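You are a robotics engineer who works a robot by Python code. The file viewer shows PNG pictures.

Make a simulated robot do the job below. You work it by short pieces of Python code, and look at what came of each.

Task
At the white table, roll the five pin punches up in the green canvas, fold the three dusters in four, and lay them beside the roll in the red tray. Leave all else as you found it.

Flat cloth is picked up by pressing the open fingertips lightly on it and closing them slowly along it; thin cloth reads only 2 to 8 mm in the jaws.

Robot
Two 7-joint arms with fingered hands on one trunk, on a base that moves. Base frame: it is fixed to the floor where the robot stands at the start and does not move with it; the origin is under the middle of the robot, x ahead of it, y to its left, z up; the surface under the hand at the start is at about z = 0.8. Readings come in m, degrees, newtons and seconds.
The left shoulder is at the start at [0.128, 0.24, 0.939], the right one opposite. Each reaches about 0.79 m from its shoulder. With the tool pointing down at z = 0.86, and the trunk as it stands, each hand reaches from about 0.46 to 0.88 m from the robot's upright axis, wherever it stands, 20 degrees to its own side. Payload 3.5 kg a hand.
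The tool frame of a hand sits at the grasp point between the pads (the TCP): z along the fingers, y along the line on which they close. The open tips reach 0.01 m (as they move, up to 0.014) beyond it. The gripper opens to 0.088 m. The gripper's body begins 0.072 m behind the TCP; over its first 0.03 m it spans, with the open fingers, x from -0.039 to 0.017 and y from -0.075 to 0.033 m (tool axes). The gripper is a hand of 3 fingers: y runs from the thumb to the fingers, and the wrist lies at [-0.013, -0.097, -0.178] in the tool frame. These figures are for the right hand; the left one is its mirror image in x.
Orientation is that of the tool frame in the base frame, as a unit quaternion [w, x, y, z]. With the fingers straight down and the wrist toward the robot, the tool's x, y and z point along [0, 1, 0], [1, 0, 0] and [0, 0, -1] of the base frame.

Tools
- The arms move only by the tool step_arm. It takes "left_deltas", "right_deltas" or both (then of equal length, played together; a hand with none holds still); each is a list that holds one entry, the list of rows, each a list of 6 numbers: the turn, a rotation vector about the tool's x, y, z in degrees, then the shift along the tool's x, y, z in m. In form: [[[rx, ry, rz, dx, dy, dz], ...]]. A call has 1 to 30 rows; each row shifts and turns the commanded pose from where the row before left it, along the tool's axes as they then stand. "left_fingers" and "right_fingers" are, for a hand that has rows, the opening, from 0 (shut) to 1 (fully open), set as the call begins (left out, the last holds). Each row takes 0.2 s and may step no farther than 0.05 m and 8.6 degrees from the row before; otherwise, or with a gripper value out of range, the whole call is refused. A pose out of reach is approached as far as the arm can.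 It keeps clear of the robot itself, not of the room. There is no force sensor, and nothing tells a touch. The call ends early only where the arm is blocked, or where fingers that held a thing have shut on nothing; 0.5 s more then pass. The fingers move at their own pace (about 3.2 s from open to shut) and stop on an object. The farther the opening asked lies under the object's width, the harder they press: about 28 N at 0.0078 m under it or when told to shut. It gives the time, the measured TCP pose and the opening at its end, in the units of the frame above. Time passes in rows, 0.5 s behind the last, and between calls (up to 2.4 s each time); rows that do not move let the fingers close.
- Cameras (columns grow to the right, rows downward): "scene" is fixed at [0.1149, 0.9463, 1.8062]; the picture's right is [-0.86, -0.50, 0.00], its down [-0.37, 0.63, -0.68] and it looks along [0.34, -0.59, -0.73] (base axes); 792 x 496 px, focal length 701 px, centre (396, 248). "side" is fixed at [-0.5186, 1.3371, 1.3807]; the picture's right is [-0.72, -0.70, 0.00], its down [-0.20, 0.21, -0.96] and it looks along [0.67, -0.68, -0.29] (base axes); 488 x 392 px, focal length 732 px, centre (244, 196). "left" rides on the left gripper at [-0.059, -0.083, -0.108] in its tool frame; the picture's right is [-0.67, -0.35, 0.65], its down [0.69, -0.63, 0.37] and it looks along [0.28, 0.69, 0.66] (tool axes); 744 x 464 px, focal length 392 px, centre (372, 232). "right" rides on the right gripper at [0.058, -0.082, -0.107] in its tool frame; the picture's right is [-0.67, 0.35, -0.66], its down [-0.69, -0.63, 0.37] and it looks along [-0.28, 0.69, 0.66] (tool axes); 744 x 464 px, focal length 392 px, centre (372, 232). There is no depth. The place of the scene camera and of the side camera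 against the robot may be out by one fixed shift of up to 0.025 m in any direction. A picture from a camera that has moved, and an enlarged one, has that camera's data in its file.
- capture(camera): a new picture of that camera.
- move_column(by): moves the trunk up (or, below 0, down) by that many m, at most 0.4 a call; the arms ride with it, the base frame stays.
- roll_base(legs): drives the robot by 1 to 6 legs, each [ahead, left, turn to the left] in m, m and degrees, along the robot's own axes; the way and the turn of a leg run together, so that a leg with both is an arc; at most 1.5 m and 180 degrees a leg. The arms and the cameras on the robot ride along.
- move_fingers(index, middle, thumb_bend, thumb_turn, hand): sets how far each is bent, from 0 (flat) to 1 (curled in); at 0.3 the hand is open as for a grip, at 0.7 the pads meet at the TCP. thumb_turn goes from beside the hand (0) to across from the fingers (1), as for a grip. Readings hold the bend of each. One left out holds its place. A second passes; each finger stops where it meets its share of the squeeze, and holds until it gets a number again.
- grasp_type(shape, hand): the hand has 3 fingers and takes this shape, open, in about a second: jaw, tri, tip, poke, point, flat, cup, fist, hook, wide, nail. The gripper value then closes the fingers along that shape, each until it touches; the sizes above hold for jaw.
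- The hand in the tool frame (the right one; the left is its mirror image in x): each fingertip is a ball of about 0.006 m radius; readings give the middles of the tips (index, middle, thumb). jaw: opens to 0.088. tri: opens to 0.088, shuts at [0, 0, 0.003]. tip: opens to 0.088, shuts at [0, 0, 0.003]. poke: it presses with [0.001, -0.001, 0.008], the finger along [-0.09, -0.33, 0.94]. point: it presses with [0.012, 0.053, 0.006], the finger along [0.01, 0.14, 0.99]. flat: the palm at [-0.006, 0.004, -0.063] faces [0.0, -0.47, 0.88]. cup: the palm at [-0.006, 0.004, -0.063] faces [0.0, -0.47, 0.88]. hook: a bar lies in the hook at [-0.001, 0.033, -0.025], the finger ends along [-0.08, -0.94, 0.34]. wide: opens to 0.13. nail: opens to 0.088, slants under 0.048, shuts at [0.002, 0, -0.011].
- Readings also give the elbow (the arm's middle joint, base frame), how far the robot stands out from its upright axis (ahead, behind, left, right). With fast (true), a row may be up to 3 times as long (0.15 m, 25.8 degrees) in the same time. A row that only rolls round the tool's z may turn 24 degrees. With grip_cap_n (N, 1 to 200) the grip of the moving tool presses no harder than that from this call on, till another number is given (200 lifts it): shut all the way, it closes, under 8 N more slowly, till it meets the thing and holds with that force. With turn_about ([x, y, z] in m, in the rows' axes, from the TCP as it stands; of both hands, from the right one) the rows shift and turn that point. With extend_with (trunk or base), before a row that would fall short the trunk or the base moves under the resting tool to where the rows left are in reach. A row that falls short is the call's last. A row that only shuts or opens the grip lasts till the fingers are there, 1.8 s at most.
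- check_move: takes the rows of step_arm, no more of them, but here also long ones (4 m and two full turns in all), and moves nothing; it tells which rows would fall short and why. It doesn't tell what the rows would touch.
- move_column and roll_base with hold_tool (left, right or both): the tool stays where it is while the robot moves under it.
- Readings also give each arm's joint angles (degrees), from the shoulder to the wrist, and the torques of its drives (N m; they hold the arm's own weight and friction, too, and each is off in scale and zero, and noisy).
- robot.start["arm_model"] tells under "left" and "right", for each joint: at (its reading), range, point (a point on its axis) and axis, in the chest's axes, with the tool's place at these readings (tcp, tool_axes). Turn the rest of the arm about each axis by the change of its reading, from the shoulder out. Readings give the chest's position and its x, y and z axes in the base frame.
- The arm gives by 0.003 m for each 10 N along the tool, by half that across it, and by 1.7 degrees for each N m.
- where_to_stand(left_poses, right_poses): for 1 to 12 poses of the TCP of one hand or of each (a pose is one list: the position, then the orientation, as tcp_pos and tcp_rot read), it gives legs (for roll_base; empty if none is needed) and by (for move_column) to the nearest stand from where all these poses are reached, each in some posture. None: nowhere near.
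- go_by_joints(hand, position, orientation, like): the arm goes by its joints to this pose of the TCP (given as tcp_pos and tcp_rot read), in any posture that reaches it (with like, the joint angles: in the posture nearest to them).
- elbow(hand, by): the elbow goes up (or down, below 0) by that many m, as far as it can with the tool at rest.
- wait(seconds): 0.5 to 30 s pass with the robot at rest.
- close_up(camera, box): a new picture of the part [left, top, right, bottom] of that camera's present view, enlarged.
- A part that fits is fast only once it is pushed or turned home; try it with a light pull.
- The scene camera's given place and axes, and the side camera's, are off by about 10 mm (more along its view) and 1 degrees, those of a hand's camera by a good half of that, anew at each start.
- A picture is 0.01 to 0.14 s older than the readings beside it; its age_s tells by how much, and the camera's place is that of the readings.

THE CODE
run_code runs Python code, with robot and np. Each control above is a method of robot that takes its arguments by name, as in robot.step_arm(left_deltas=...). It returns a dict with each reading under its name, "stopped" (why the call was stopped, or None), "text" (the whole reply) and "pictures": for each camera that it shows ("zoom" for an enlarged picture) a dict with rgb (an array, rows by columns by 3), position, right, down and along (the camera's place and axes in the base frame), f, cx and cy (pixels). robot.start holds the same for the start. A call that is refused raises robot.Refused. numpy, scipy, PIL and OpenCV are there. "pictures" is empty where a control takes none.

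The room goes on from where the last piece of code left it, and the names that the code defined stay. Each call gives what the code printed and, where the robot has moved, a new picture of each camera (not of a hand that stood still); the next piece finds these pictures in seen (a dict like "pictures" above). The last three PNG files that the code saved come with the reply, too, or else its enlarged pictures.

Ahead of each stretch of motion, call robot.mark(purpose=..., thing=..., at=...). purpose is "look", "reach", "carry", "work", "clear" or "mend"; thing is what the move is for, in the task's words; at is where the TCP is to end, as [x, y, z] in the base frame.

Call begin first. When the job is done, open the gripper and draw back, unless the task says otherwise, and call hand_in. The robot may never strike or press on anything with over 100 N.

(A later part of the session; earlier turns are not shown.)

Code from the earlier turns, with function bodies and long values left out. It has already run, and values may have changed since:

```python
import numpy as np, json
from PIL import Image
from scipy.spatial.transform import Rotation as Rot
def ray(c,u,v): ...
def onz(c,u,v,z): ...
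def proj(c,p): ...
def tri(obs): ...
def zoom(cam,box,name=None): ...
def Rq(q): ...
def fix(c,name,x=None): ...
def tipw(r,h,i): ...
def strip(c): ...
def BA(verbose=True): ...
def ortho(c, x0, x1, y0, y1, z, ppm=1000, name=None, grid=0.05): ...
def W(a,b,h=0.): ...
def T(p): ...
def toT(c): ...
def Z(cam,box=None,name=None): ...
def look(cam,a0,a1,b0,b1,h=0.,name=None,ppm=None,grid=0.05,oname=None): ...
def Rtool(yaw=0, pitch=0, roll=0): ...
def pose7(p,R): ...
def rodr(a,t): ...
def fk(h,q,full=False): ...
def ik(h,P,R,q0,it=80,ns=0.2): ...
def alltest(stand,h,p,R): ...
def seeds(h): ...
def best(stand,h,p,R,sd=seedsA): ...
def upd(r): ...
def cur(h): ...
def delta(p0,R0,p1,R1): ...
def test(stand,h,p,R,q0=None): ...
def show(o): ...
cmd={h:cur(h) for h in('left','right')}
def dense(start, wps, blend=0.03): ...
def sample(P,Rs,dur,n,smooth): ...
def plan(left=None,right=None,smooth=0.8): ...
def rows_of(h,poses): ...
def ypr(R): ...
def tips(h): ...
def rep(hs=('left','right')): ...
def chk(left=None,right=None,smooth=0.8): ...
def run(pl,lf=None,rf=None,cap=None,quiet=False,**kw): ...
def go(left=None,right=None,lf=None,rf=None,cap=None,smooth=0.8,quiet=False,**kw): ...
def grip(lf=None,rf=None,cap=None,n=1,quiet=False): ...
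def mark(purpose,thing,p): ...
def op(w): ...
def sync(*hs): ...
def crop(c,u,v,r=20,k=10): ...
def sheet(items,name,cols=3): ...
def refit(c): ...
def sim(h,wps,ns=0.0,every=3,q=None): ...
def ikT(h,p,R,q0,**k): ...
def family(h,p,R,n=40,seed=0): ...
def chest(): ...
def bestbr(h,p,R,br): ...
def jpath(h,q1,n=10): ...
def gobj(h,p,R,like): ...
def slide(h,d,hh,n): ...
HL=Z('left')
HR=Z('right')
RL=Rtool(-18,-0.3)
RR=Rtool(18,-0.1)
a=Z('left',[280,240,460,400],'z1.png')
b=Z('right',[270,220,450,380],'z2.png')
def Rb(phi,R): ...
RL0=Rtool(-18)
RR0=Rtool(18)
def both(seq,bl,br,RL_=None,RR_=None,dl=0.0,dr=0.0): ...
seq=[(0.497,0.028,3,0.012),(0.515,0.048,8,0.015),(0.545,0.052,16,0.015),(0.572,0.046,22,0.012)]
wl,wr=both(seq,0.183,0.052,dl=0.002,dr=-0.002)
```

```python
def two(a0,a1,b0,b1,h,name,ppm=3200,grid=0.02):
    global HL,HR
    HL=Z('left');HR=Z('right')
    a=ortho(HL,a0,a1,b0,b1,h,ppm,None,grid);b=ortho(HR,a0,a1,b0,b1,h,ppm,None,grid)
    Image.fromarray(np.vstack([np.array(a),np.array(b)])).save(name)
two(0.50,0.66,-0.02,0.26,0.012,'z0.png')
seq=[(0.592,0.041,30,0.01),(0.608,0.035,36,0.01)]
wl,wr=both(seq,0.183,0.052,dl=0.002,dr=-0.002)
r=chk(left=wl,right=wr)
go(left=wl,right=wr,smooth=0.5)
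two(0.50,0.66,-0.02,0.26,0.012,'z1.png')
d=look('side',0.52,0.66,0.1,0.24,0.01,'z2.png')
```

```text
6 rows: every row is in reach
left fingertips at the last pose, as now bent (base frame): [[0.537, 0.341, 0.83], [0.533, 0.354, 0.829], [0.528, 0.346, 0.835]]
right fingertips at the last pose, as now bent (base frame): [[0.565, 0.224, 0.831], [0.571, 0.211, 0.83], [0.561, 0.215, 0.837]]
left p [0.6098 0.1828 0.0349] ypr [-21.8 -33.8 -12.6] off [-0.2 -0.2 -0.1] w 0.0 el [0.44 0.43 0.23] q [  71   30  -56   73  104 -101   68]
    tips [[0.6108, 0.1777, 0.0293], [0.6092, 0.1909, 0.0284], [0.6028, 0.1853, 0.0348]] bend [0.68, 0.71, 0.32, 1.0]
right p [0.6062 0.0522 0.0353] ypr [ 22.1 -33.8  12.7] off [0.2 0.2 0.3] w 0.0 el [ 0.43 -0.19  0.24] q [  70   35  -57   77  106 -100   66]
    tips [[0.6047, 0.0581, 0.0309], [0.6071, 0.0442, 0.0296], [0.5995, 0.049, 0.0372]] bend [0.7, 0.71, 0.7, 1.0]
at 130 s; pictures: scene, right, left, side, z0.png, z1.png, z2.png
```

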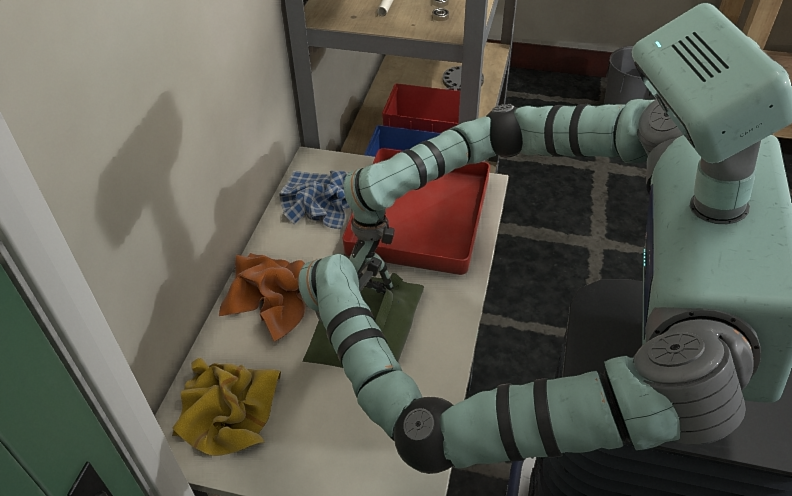

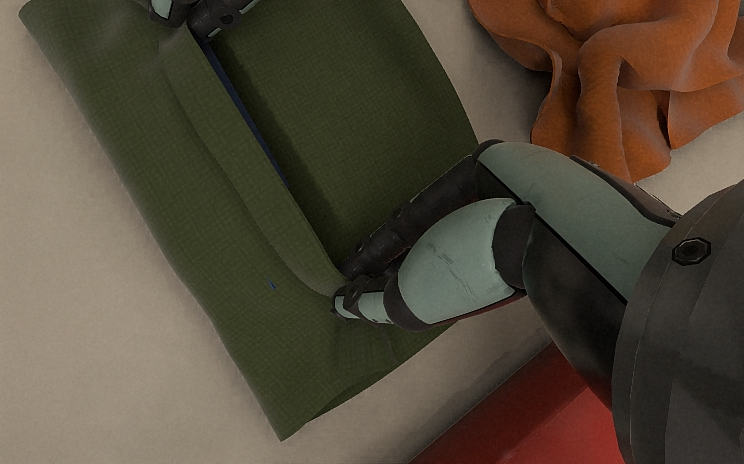

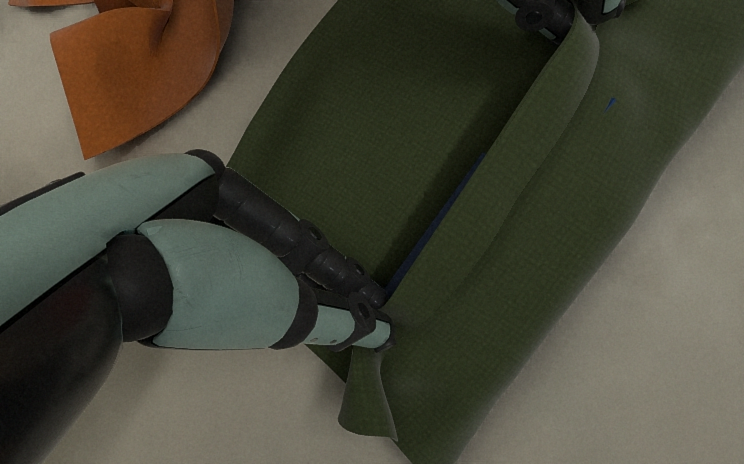

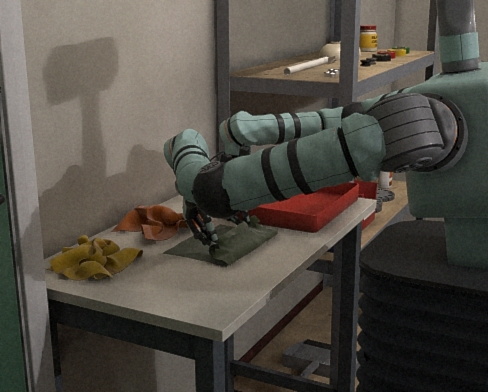

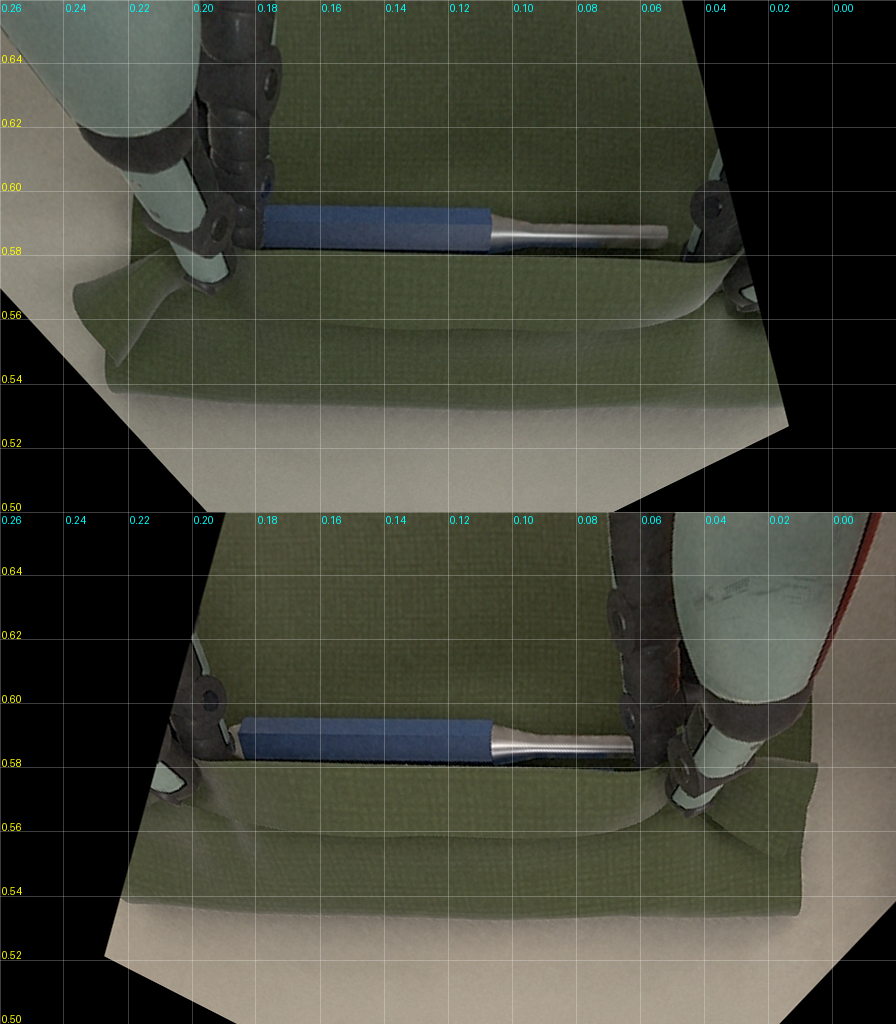

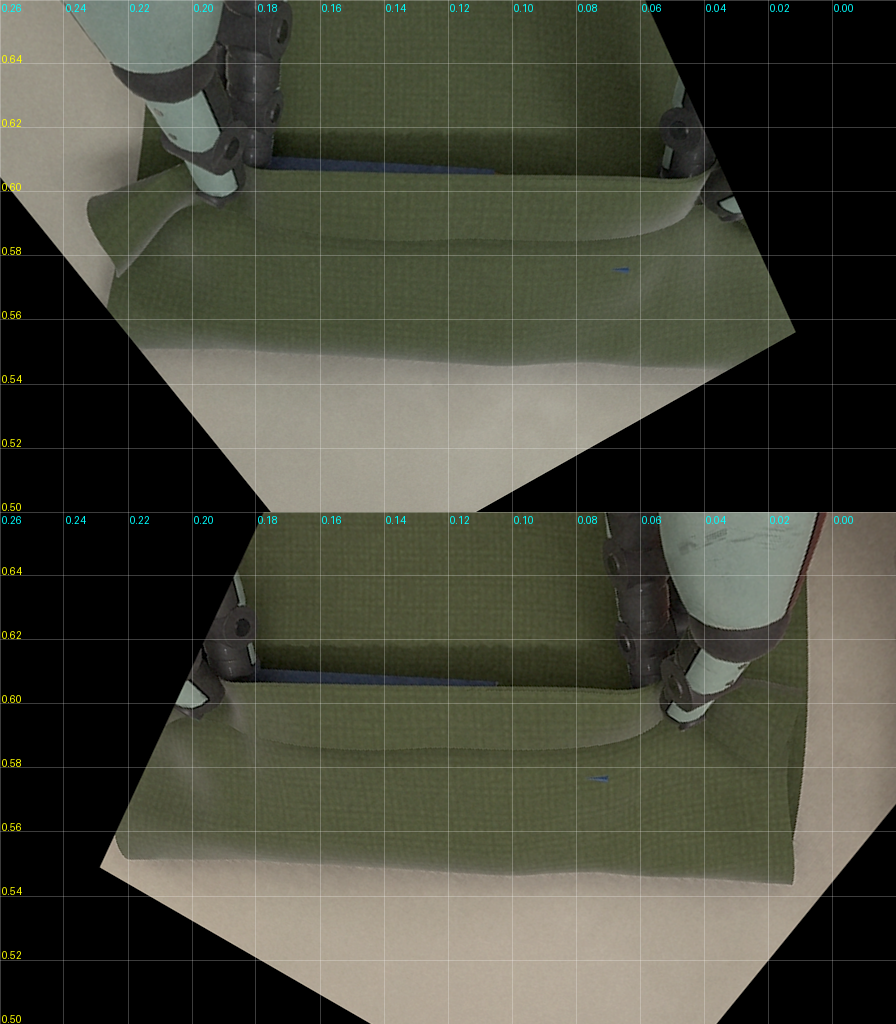

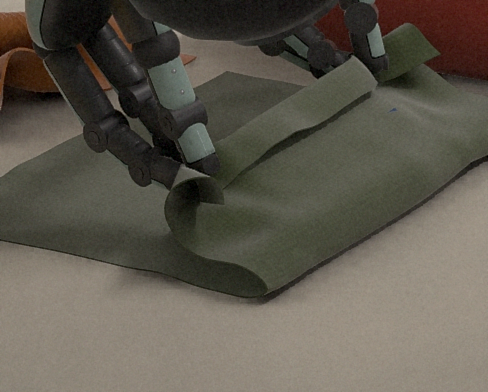

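```python
grip(lf=op(0.02),rf=op(0.02),quiet=True)
d=look('side',0.52,0.66,0.1,0.24,0.01,'z2.png')
two(0.50,0.68,-0.02,0.26,0.012,'z1.png',2800)
rep()
```

```text
left p [0.6103 0.1829 0.0349] ypr [-21.7 -33.9 -12.7] off [ 0.3 -0.1 -0.1] w 0.0224 el [0.44 0.43 0.23] q [  71   30  -56   73  104 -101   68]
    tips [[0.6194, 0.1736, 0.0244], [0.6238, 0.1859, 0.0224], [0.5955, 0.1877, 0.0422]] bend [0.61, 0.61, 0.59, 1.0]
right p [0.6065 0.052  0.0347] ypr [ 22.  -33.8  12.6] off [ 0.5 -0.  -0.3] w 0.0217 el [ 0.43 -0.2   0.24] q [  70   35  -57   77  106 -100   66]
    tips [[0.6157, 0.0614, 0.0241], [0.6194, 0.0486, 0.0223], [0.5925, 0.0465, 0.043]] bend [0.6, 0.61, 0.6, 1.0]
at 136 s; pictures: scene, right, left, side, z2.png, z1.png
```

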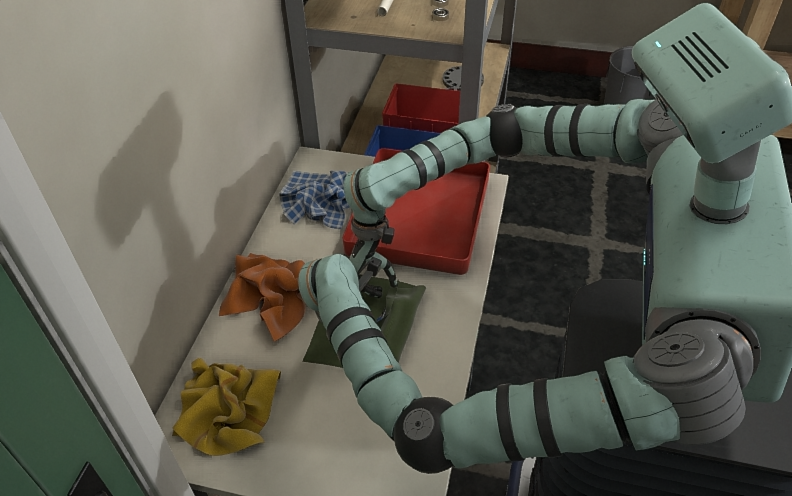

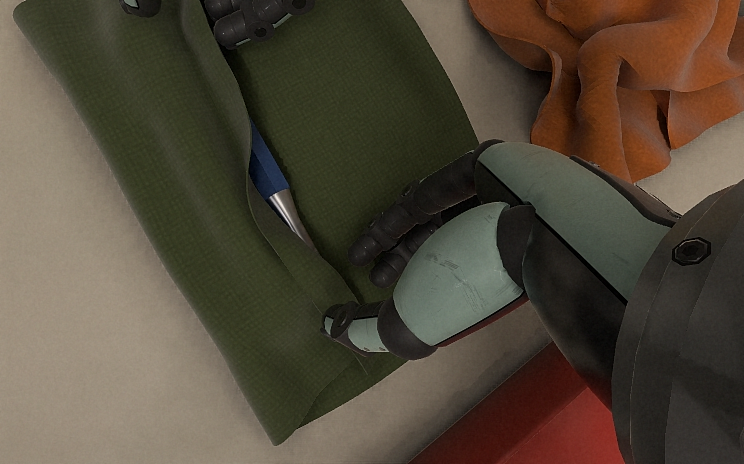

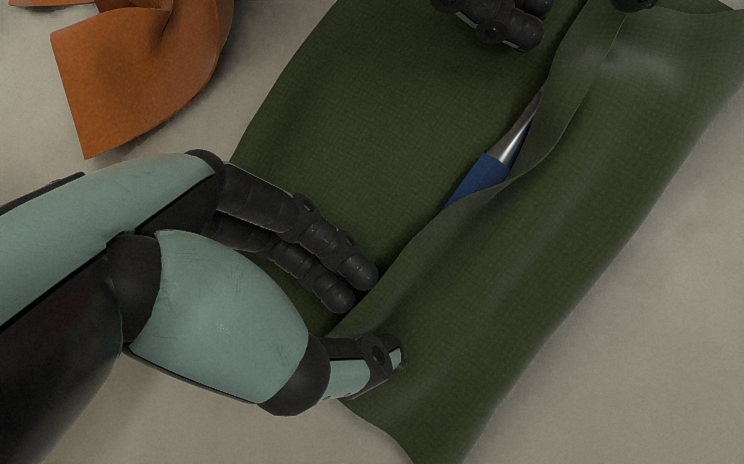

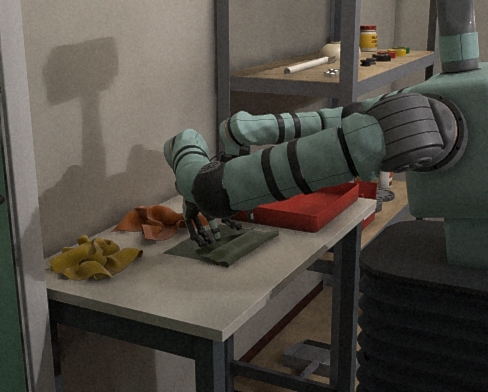

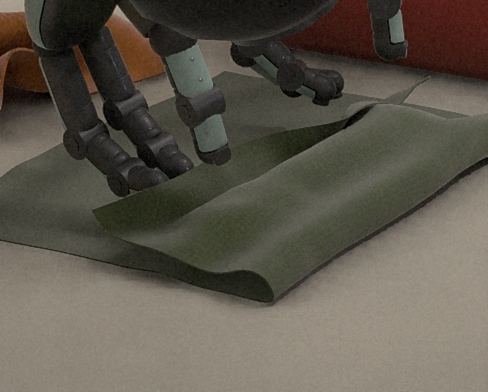

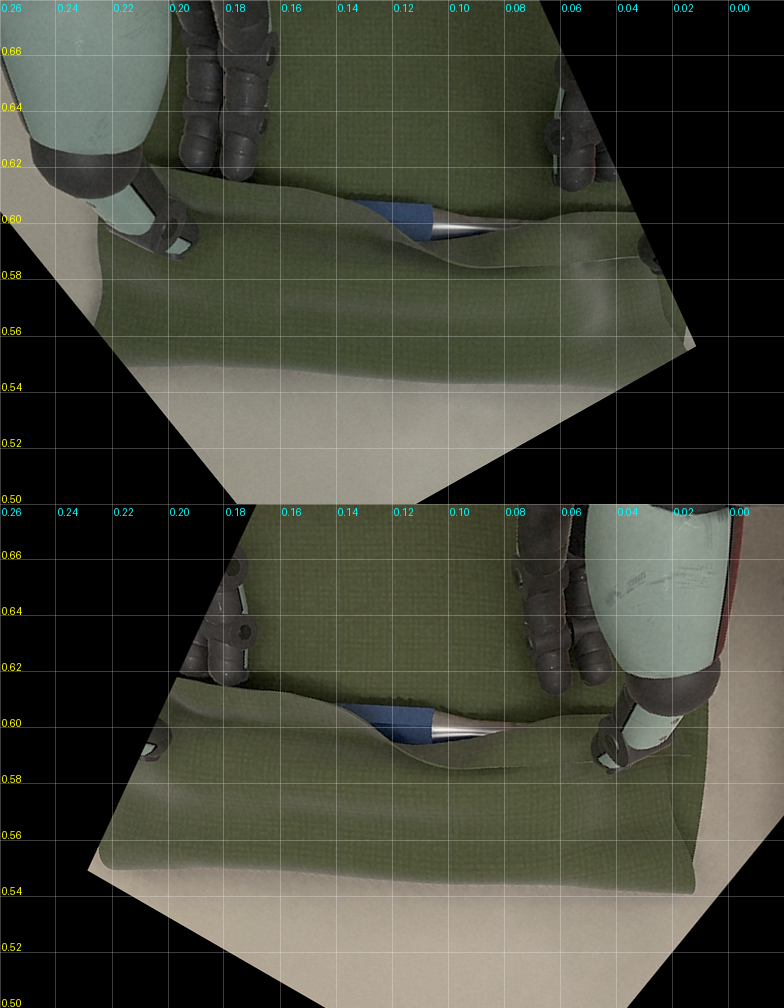

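```python
d=look('side',0.55,0.63,0.0,0.12,0.015,'z1.png')
b=Z('right',[230,170,450,400],'z2.png')
c=Z('scene',[370,270,430,330],'z3.png')
```

```text
at 140 s; pictures: z1.png, z2.png, z3.png
```

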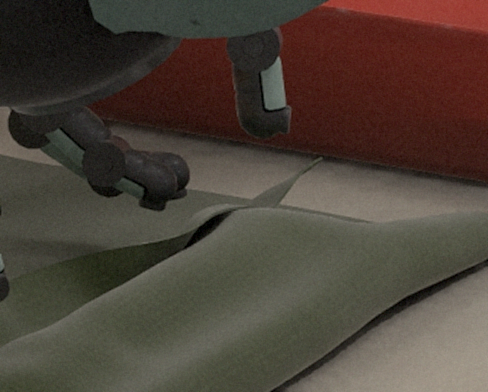

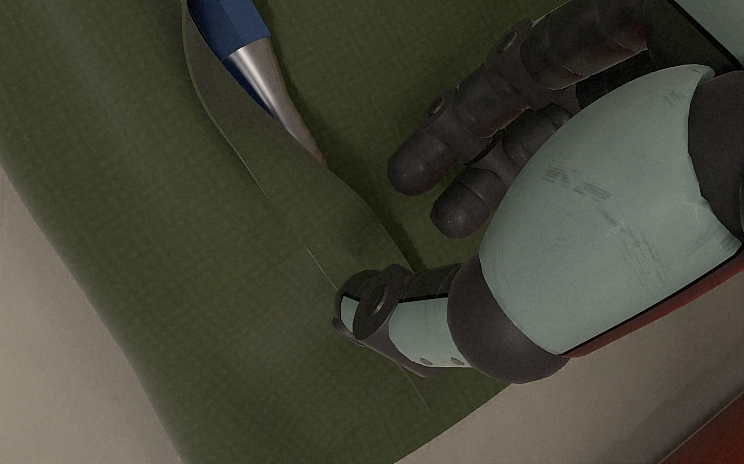

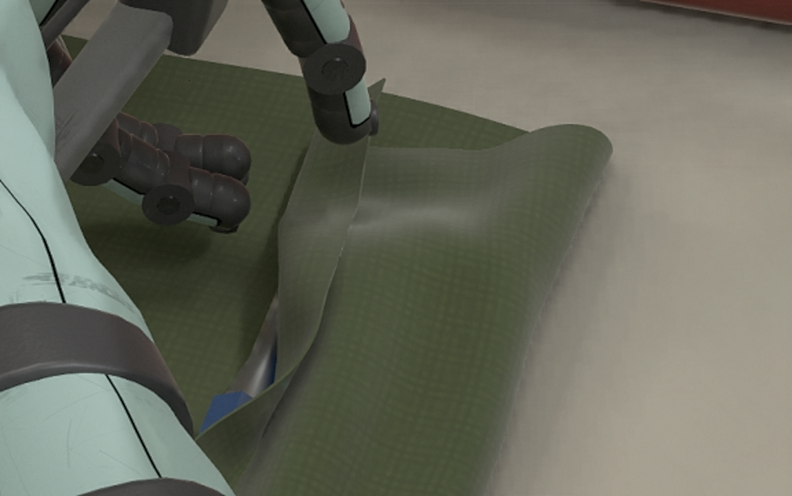

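```python
print(tri([(d,322,157),(b,431,413),(c,385,78)]))
def curve_tri(cA,ptsA,cB,ptsB):
    # for each point in A, the best match along the polyline in B
    P=np.array(ptsB,float);t=np.linspace(0,len(P)-1,200);Q=np.c_[np.interp(t,range(len(P)),P[:,0]),np.interp(t,range(len(P)),P[:,1])]
    out=[]
    for u,v in ptsA:
        o=[tri([(cA,u,v),(cB,*q)]) for q in Q];k=int(np.argmin([x[1][0] for x in o]));out.append(o[k][0]);print(np.round(o[k][0],4),o[k][1])
    return out
e=curve_tri(c,[(372,125),(360,200),(342,262),(318,335)],b,[(431,413),(400,365),(335,290),(305,245),(265,193),(200,100),(183,30)])
print(tri([(c,610,145),(HR,280,445)]))
```

```text
(array([0.5909, 0.016 , 0.0216]), array([0.0001, 0.0002, 0.0002]))
[0.5911 0.0274 0.0183] [0. 0.]
[0.5882 0.05   0.0188] [0. 0.]
[0.5875 0.069  0.0196] [0. 0.]
[0.5865 0.0942 0.0246] [0. 0.]
(array([0.5401, 0.0076, 0.0025]), array([0.0004, 0.0004]))
at 140 s; pictures: none, as the robot has not moved
```

```python
wr=[((0.597,0.037,0.036),Rb(14,RR0),0.015),((0.592,0.031,0.021),Rb(5,RR0),0.012),((0.63,0.034,0.019),Rb(5,RR0),0.012),((0.628,0.04,0.05),Rb(0,RR0),0.02)]
wl=[((0.628,0.183,0.038),Rb(16,RL0),0.015),((0.634,0.183,0.042),Rb(7,RL0),0.012),((0.63,0.183,0.05),Rb(3,RL0),0.012),((0.625,0.183,0.055),Rb(0,RL0),0.02)]
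go(left=wl,right=wr,smooth=0.5)
d=look('side',0.52,0.66,0.0,0.24,0.01,'z2.png')
two(0.50,0.68,-0.02,0.26,0.012,'z1.png',2800)
```

```text
left p [0.6253 0.1832 0.0546] ypr [-17.8   0.   -0.2] off [ 0.3  0.2 -0.4] w 0.022 el [0.41 0.49 0.21] q [ 63  38 -57 103  62 -88  81]
    tips [[0.6389, 0.1739, 0.0514], [0.6437, 0.1862, 0.0524], [0.6101, 0.1875, 0.0528]] bend [0.61, 0.61, 0.6, 1.0]
right p [0.6281 0.0403 0.0497] ypr [18.3 -0.1  0.1] off [ 0.1  0.3 -0.3] w 0.0217 el [ 0.4  -0.25  0.21] q [ 60  44 -55 105  62 -84  76]
    tips [[0.6418, 0.0498, 0.0465], [0.6458, 0.037, 0.0472], [0.6119, 0.0348, 0.0482]] bend [0.6, 0.61, 0.6, 1.0]
at 146 s; pictures: scene, right, left, side, z2.png, z1.png
```

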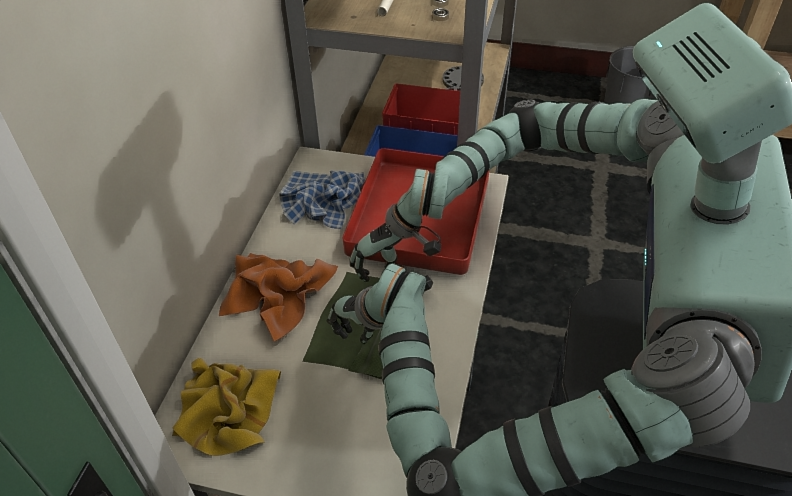

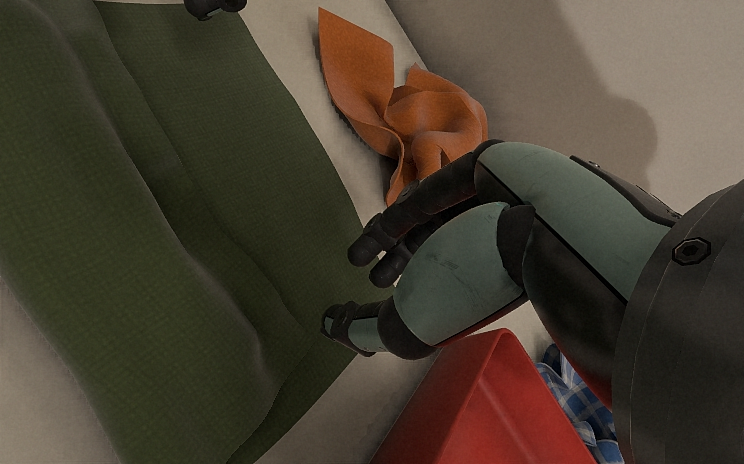

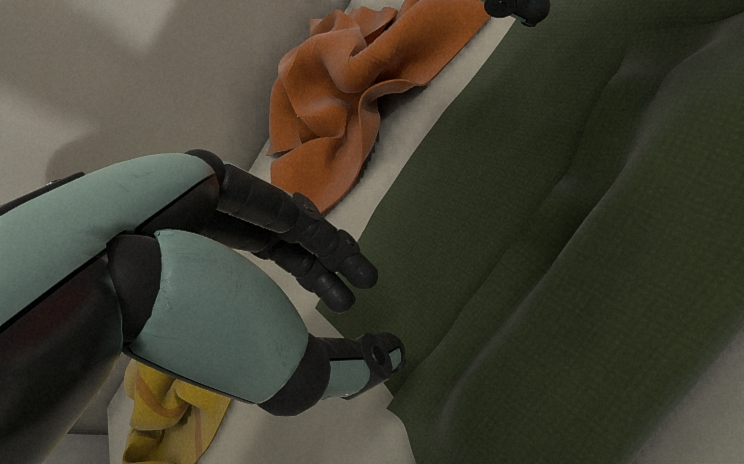

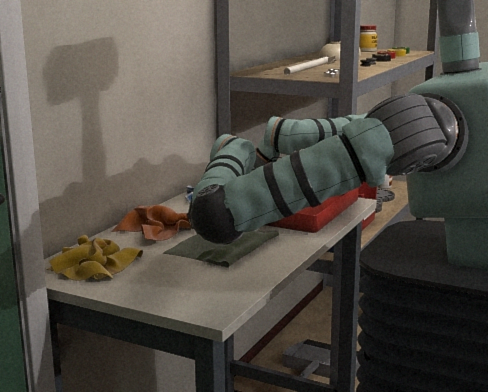

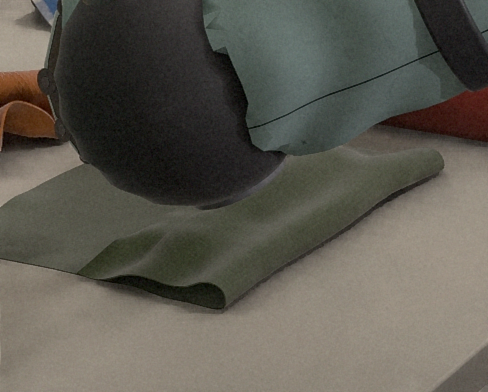

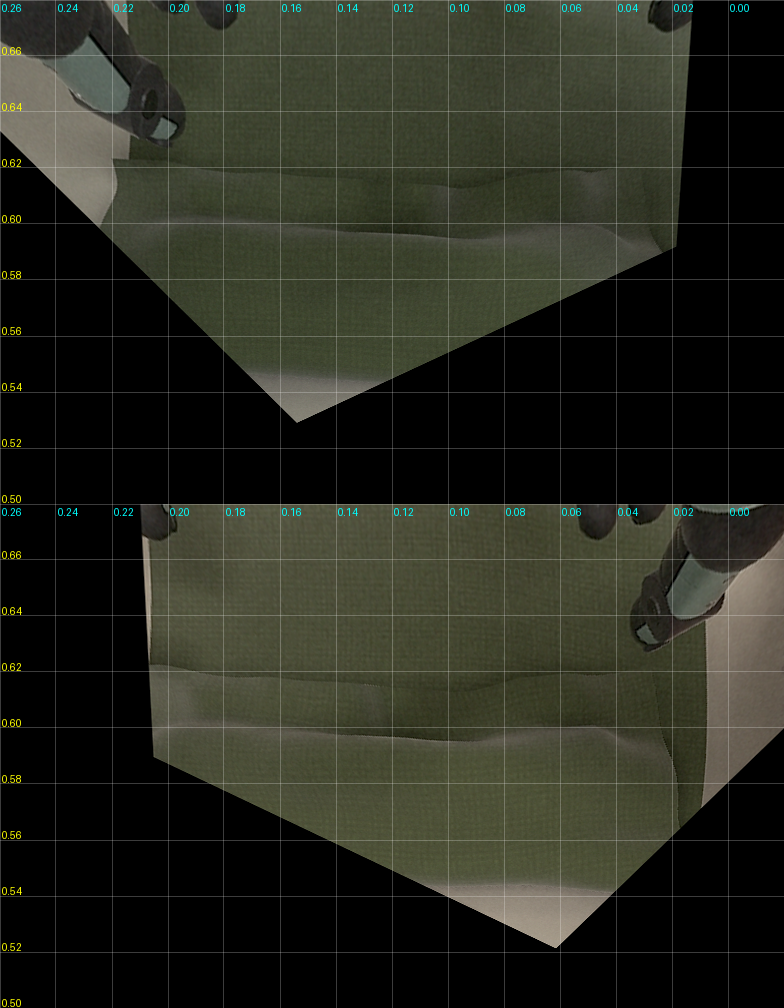

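```python
GL=Rtool(-15,0,-10);GR=Rtool(15,0,10)
wl=[((0.60,0.176,0.056),Rb(-2,GL),0.008),((0.580,0.170,0.05),Rb(-2,GL),0.008),((0.580,0.170,0.0125),Rb(-2,GL),0.008)]
wr=[((0.60,0.058,0.056),Rb(-2,GR),0.008),((0.575,0.066,0.05),Rb(-2,GR),0.008),((0.575,0.066,0.0125),Rb(-2,GR),0.008)]
r=chk(left=wl,right=wr)
mark('reach','green canvas',(0.578,0.118,0.0125))
if 'every row' in r['text']: go(left=wl,right=wr,lf=1,rf=1,smooth=0.6)
d=look('side',0.52,0.66,0.0,0.24,0.01,'z2.png')
two(0.50,0.68,-0.02,0.26,0.006,'z1.png',2800)
```

```text
14 rows: every row is in reach
left fingertips at the last pose, as now bent (base frame): [[0.526, 0.32, 0.811], [0.525, 0.334, 0.809], [0.494, 0.325, 0.81]]
right fingertips at the last pose, as now bent (base frame): [[0.545, 0.237, 0.811], [0.552, 0.225, 0.809], [0.519, 0.215, 0.81]]
left p [0.5799 0.1704 0.0124] ypr [-15.    1.7  -9.4] off [-0.1  0.4 -0.1] w 0.0878 el [0.38 0.5  0.17] q [ 52  38 -57 110  51 -81  87]
    tips [[0.6269, 0.1517, 0.0127], [0.6303, 0.1669, 0.0099], [0.5302, 0.183, 0.0104]] bend [0.3, 0.3, 0.33, 0.97]
right p [0.5748 0.0659 0.0122] ypr [15.1  1.7  9.4] off [-0.2 -0.1 -0.3] w 0.0844 el [ 0.36 -0.26  0.17] q [ 50  43 -55 113  52 -79  85]
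    tips [[0.6221, 0.0847, 0.0129], [0.6244, 0.0694, 0.0088], [0.5266, 0.0526, 0.0098]] bend [0.3, 0.31, 0.24, 0.97]
at 150 s; pictures: scene, right, left, side, z2.png, z1.png
```

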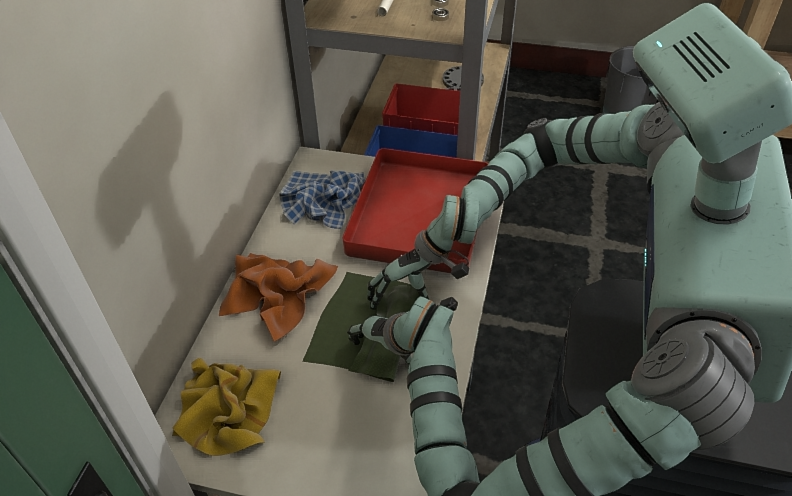

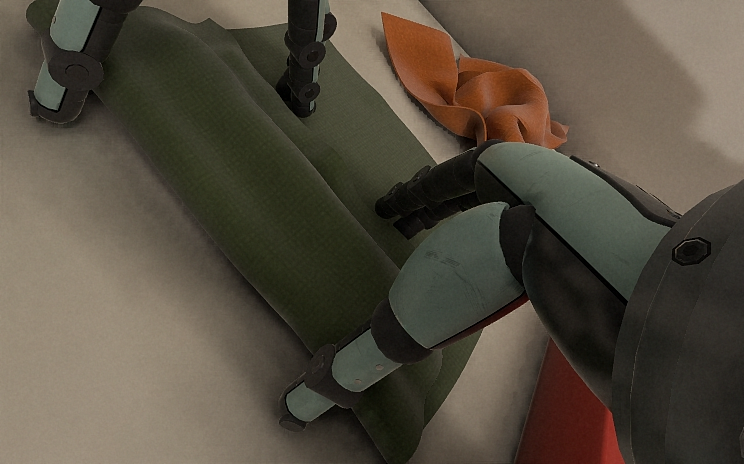

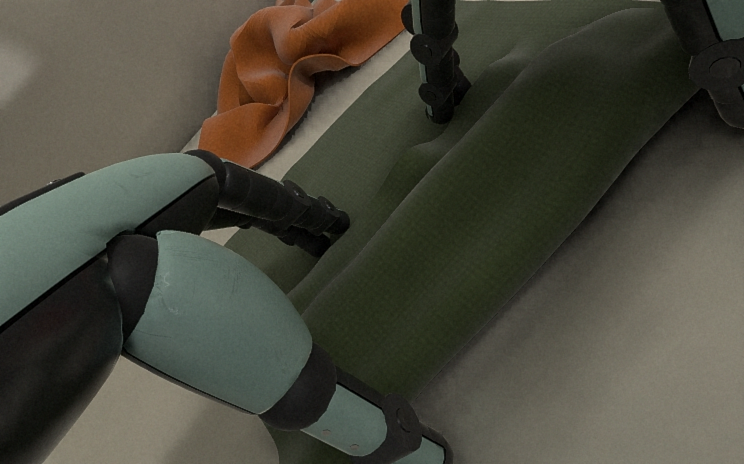

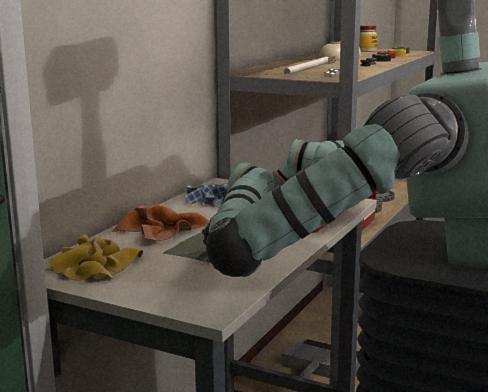

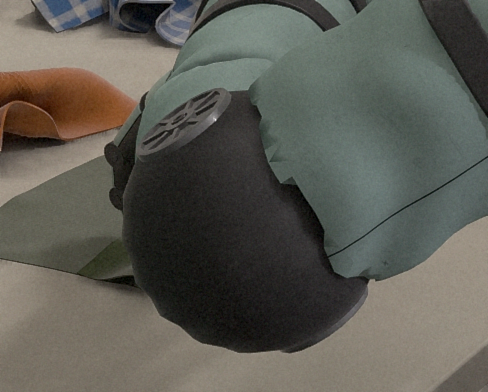

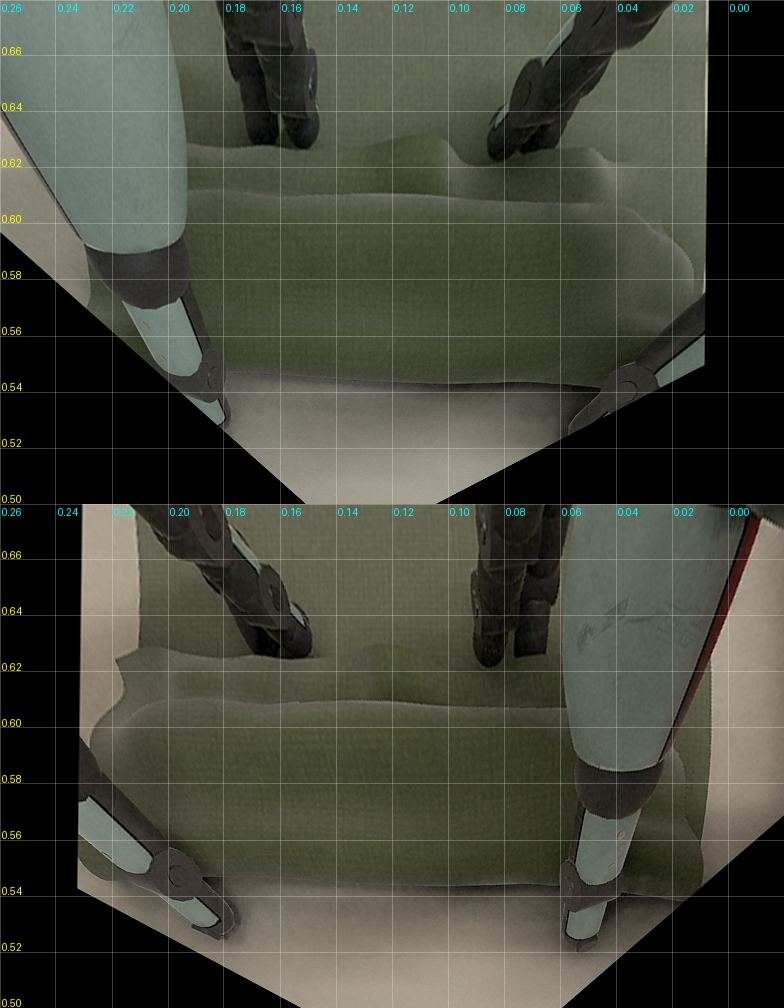

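```python
mark('work','green canvas',(0.59,0.118,0.0135))
wl=[((0.579,0.170,0.021),Rb(-3,GL),0.01),((0.571,0.170,0.021),Rb(-3,GL),0.01),((0.571,0.170,0.0135),Rb(-1.5,GL),0.008)]
wr=[((0.574,0.066,0.021),Rb(-3,GR),0.01),((0.568,0.066,0.021),Rb(-3,GR),0.01),((0.568,0.066,0.0135),Rb(-1.5,GR),0.008)]
go(left=wl,right=wr,smooth=0.3)
two(0.50,0.68,-0.02,0.26,0.006,'z1.png',2800)
```

```text
left p [0.5714 0.1702 0.0132] ypr [-15.    1.8  -9.7] off [ 0.4  0.2 -0.3] w 0.0878 el [0.37 0.5  0.17] q [ 51  39 -57 112  50 -82  88]
    tips [[0.6184, 0.1515, 0.0136], [0.6218, 0.1667, 0.0107], [0.5217, 0.1827, 0.0111]] bend [0.3, 0.3, 0.33, 0.97]
right p [0.5682 0.0654 0.0138] ypr [15.   1.7  9.4] off [ 0.2 -0.6  0.3] w 0.0844 el [ 0.36 -0.26  0.17] q [ 50  44 -56 115  52 -80  86]
    tips [[0.6155, 0.0841, 0.0145], [0.6178, 0.0687, 0.0104], [0.5199, 0.0522, 0.0114]] bend [0.3, 0.31, 0.24, 0.97]
at 152 s; pictures: scene, right, left, side, z1.png
```

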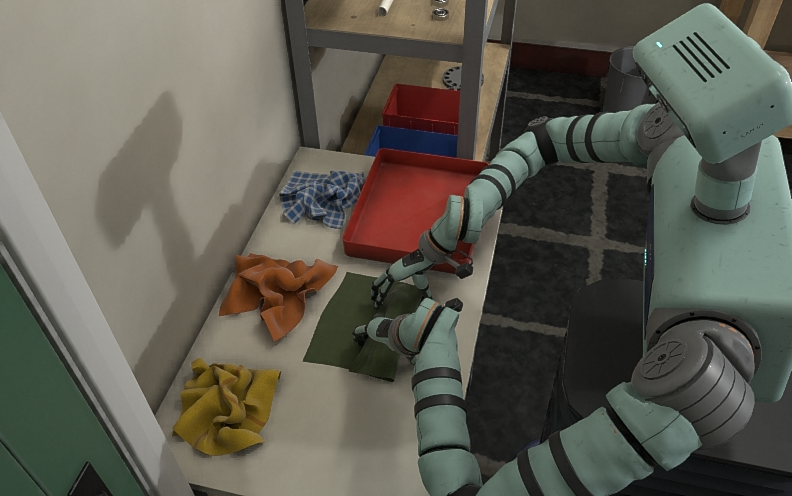

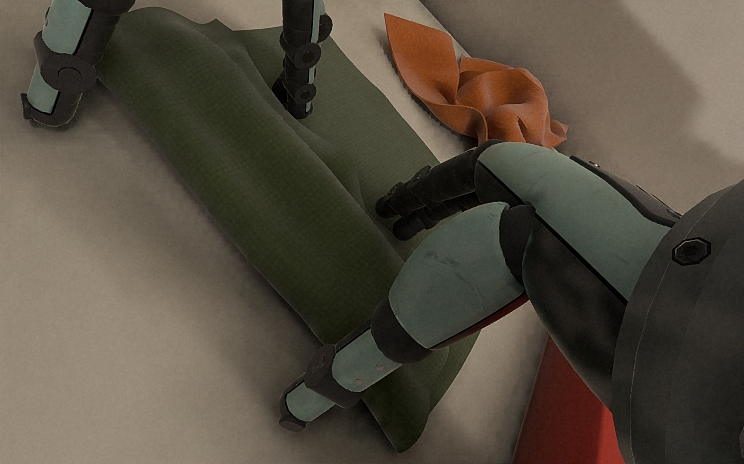

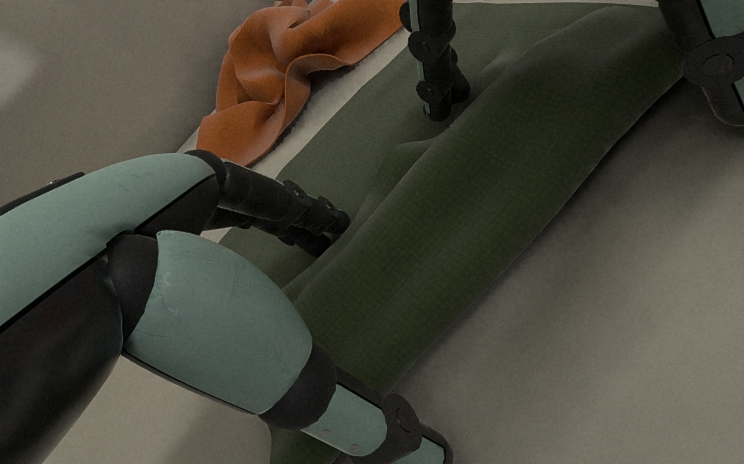

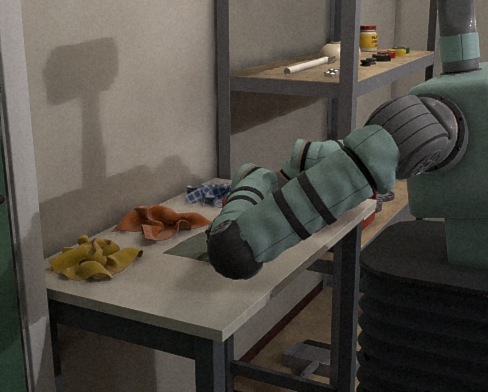

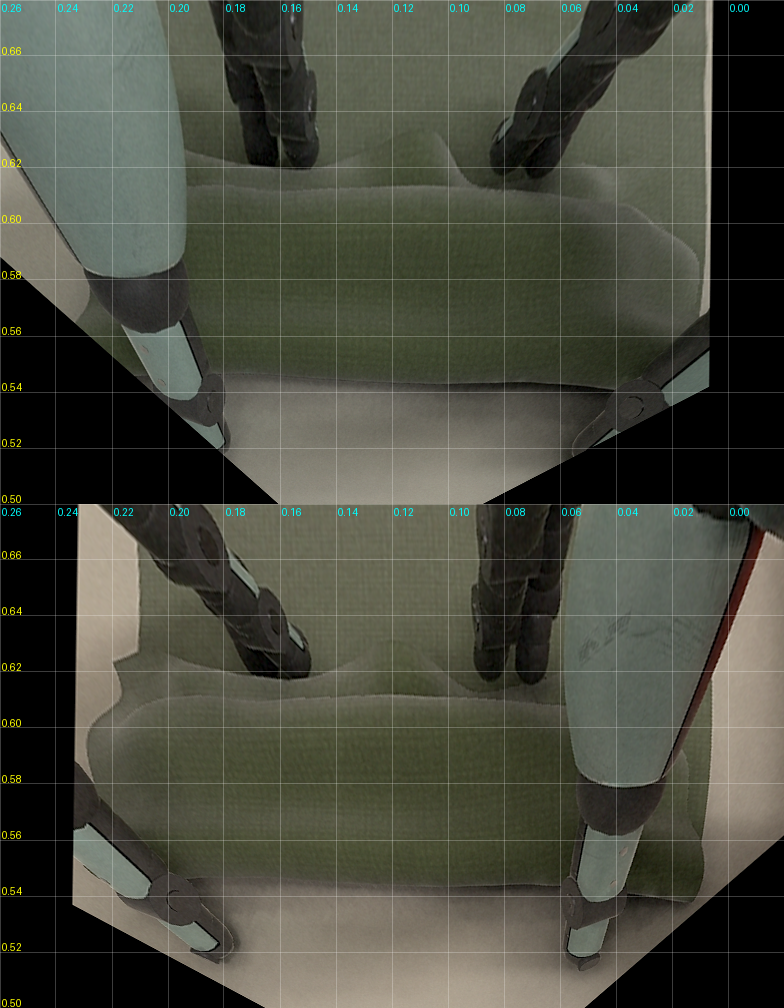

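```python
def lin(h,dp,n,phi=0):
    p,R=cmd[h];return [(p+np.array(dp)*(i+1)/n,Rb(phi*(i+1)/n,R)) for i in range(n)]
run({'left':lin('left',(0.015,0,-0.001),8),'right':lin('right',(0.015,0,-0.001),8)},lf=op(0.022),rf=op(0.022),cap=9)
two(0.50,0.68,-0.02,0.26,0.006,'z1.png',2800)
c=Z('scene',[335,265,445,395],'z3.png')
```

```text
left p [0.5858 0.1703 0.0137] ypr [-14.9   1.8  -9.8] off [-0.2  0.3  1.2] w 0.0555 el [0.38 0.5  0.17] q [ 52  38 -56 108  51 -80  86]
    tips [[0.6176, 0.1564, 0.0123], [0.6184, 0.1715, 0.0102], [0.5509, 0.1782, 0.0105]] bend [0.44, 0.47, 0.44, 0.98]
right p [0.5827 0.0657 0.0137] ypr [14.9  1.4  9.5] off [-0.3 -0.3  1.2] w 0.0494 el [ 0.37 -0.26  0.18] q [ 51  43 -56 111  53 -78  84]
    tips [[0.6086, 0.0781, 0.0111], [0.6091, 0.064, 0.0111], [0.5478, 0.0574, 0.0105]] bend [0.5, 0.53, 0.45, 0.99]
at 158 s; pictures: scene, right, left, side, z1.png, z3.png
```

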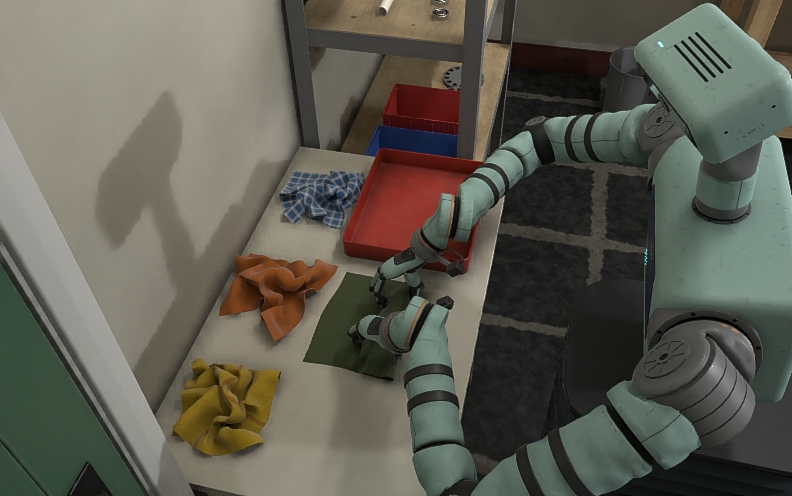

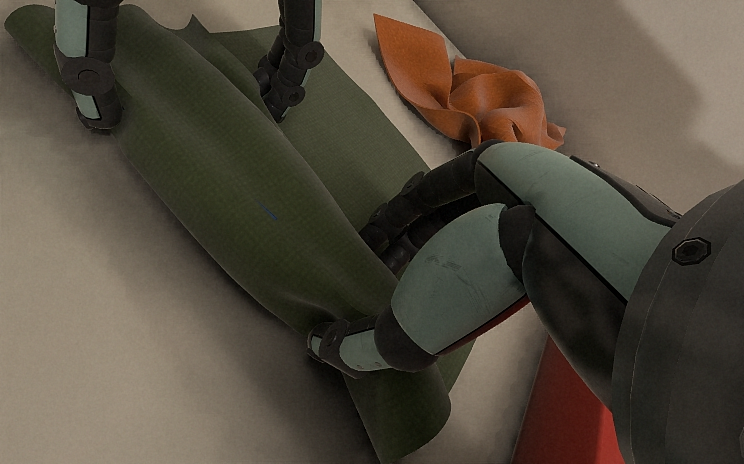

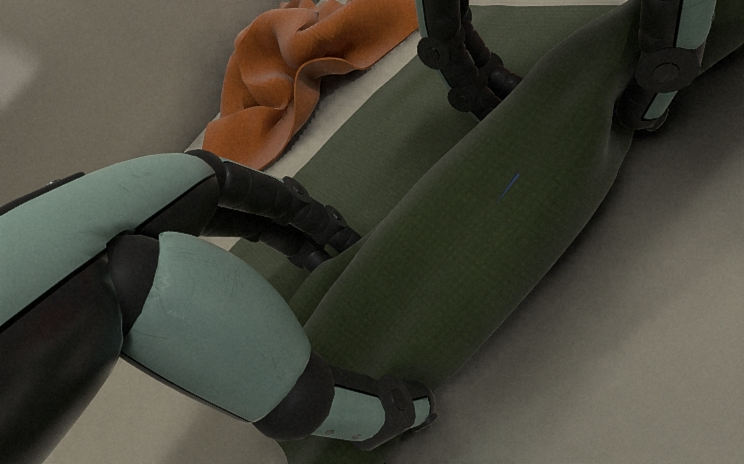

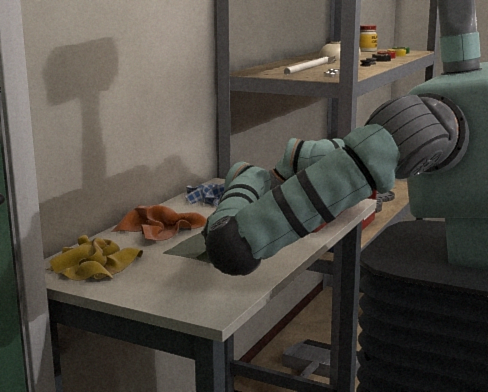

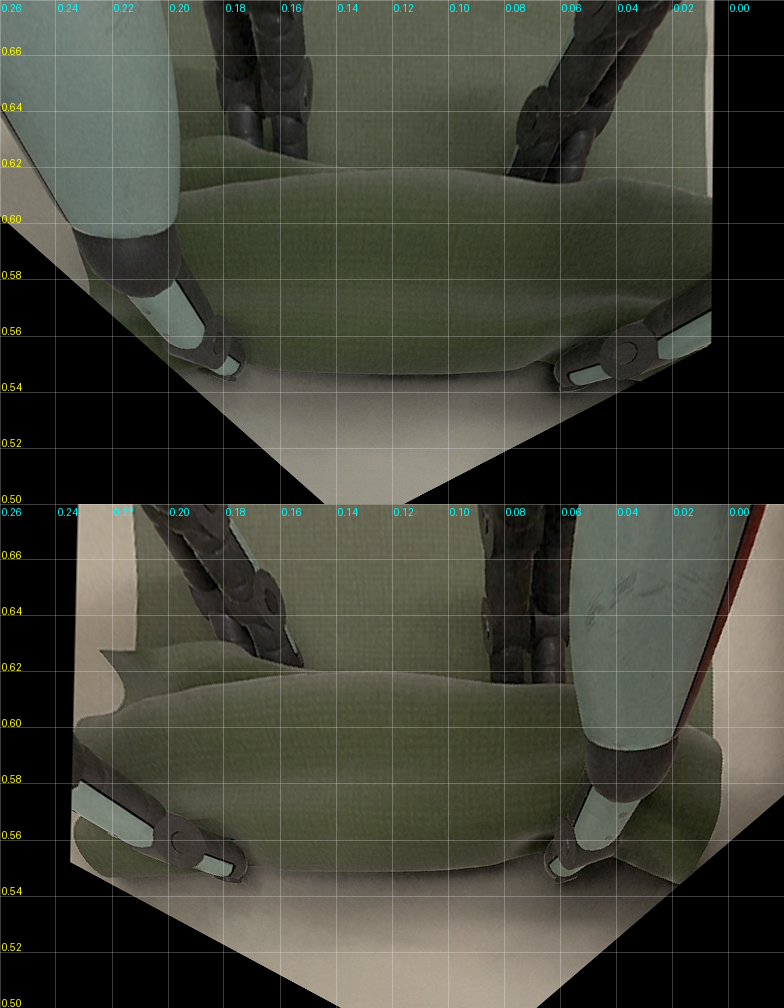

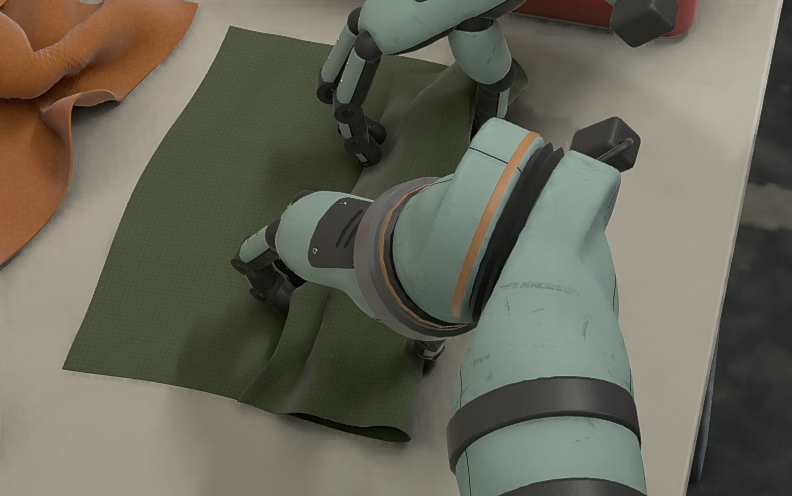

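```python
def turn(h,piv,phi,n,shift=(0,0,0)):
    p,R=cmd[h];out=[]
    for i in range(n):
        s=(i+1)/n;s=s*s*(3-2*s)*0.5+s*0.5;M=Rot.from_euler('y',phi*s,degrees=True).as_matrix()
        c=np.array([piv[0],p[1],piv[1]]);out.append((c+M@(p-c)+np.array(shift)*s,M@R))
    return out
run({'left':turn('left',(0.617,0.011),22,6),'right':turn('right',(0.609,0.011),22,6)})
two(0.50,0.68,-0.02,0.26,0.012,'z1.png',2800)
c=Z('scene',[335,265,445,395],'z3.png');d=look('side',0.53,0.65,0.14,0.24,0.01,'z2.png')
```

```text
STOPPED stopped in row 6 (left hand): the held thing left the tool; the commanded pose is now the measured one
left p [0.5887 0.17   0.0243] ypr [-16.1 -19.9 -15.8] off [-0.1  0.   0.3] w 0.035 el [0.41 0.48 0.2 ] q [ 62  36 -55  94  85 -87  80]
    tips [[0.6079, 0.1579, 0.014], [0.6096, 0.1724, 0.0125], [0.5697, 0.1735, 0.0292]] bend [0.54, 0.56, 0.55, 1.0]
right p [0.585  0.0664 0.0231] ypr [ 16.1 -19.9  15.7] off [-0.5  0.4  1. ] w 0.0205 el [ 0.4  -0.24  0.21] q [ 61  41 -56  97  86 -85  78]
    tips [[0.5921, 0.074, 0.0204], [0.594, 0.061, 0.016], [0.5734, 0.0635, 0.0275]] bend [0.7, 0.68, 0.59, 1.0]
Traceback (most recent call last):
  File "code68", line 8, in <module>
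    run({'left':turn('left',(0.617,0.011),22,6),'right':turn('right',(0.609,0.011),22,6)})
    ~~~^^^^^^^^^^^^^^^^^^^^^^^^^^^^^^^^^^^^^^^^^^^^^^^^^^^^^^^^^^^^^^^^^^^^^^^^^^^^^^^^^^^
  File "code15", line 68, in run
    raise RuntimeError('stopped')
RuntimeError: stopped
at 160 s; pictures: scene, right, left, side
```

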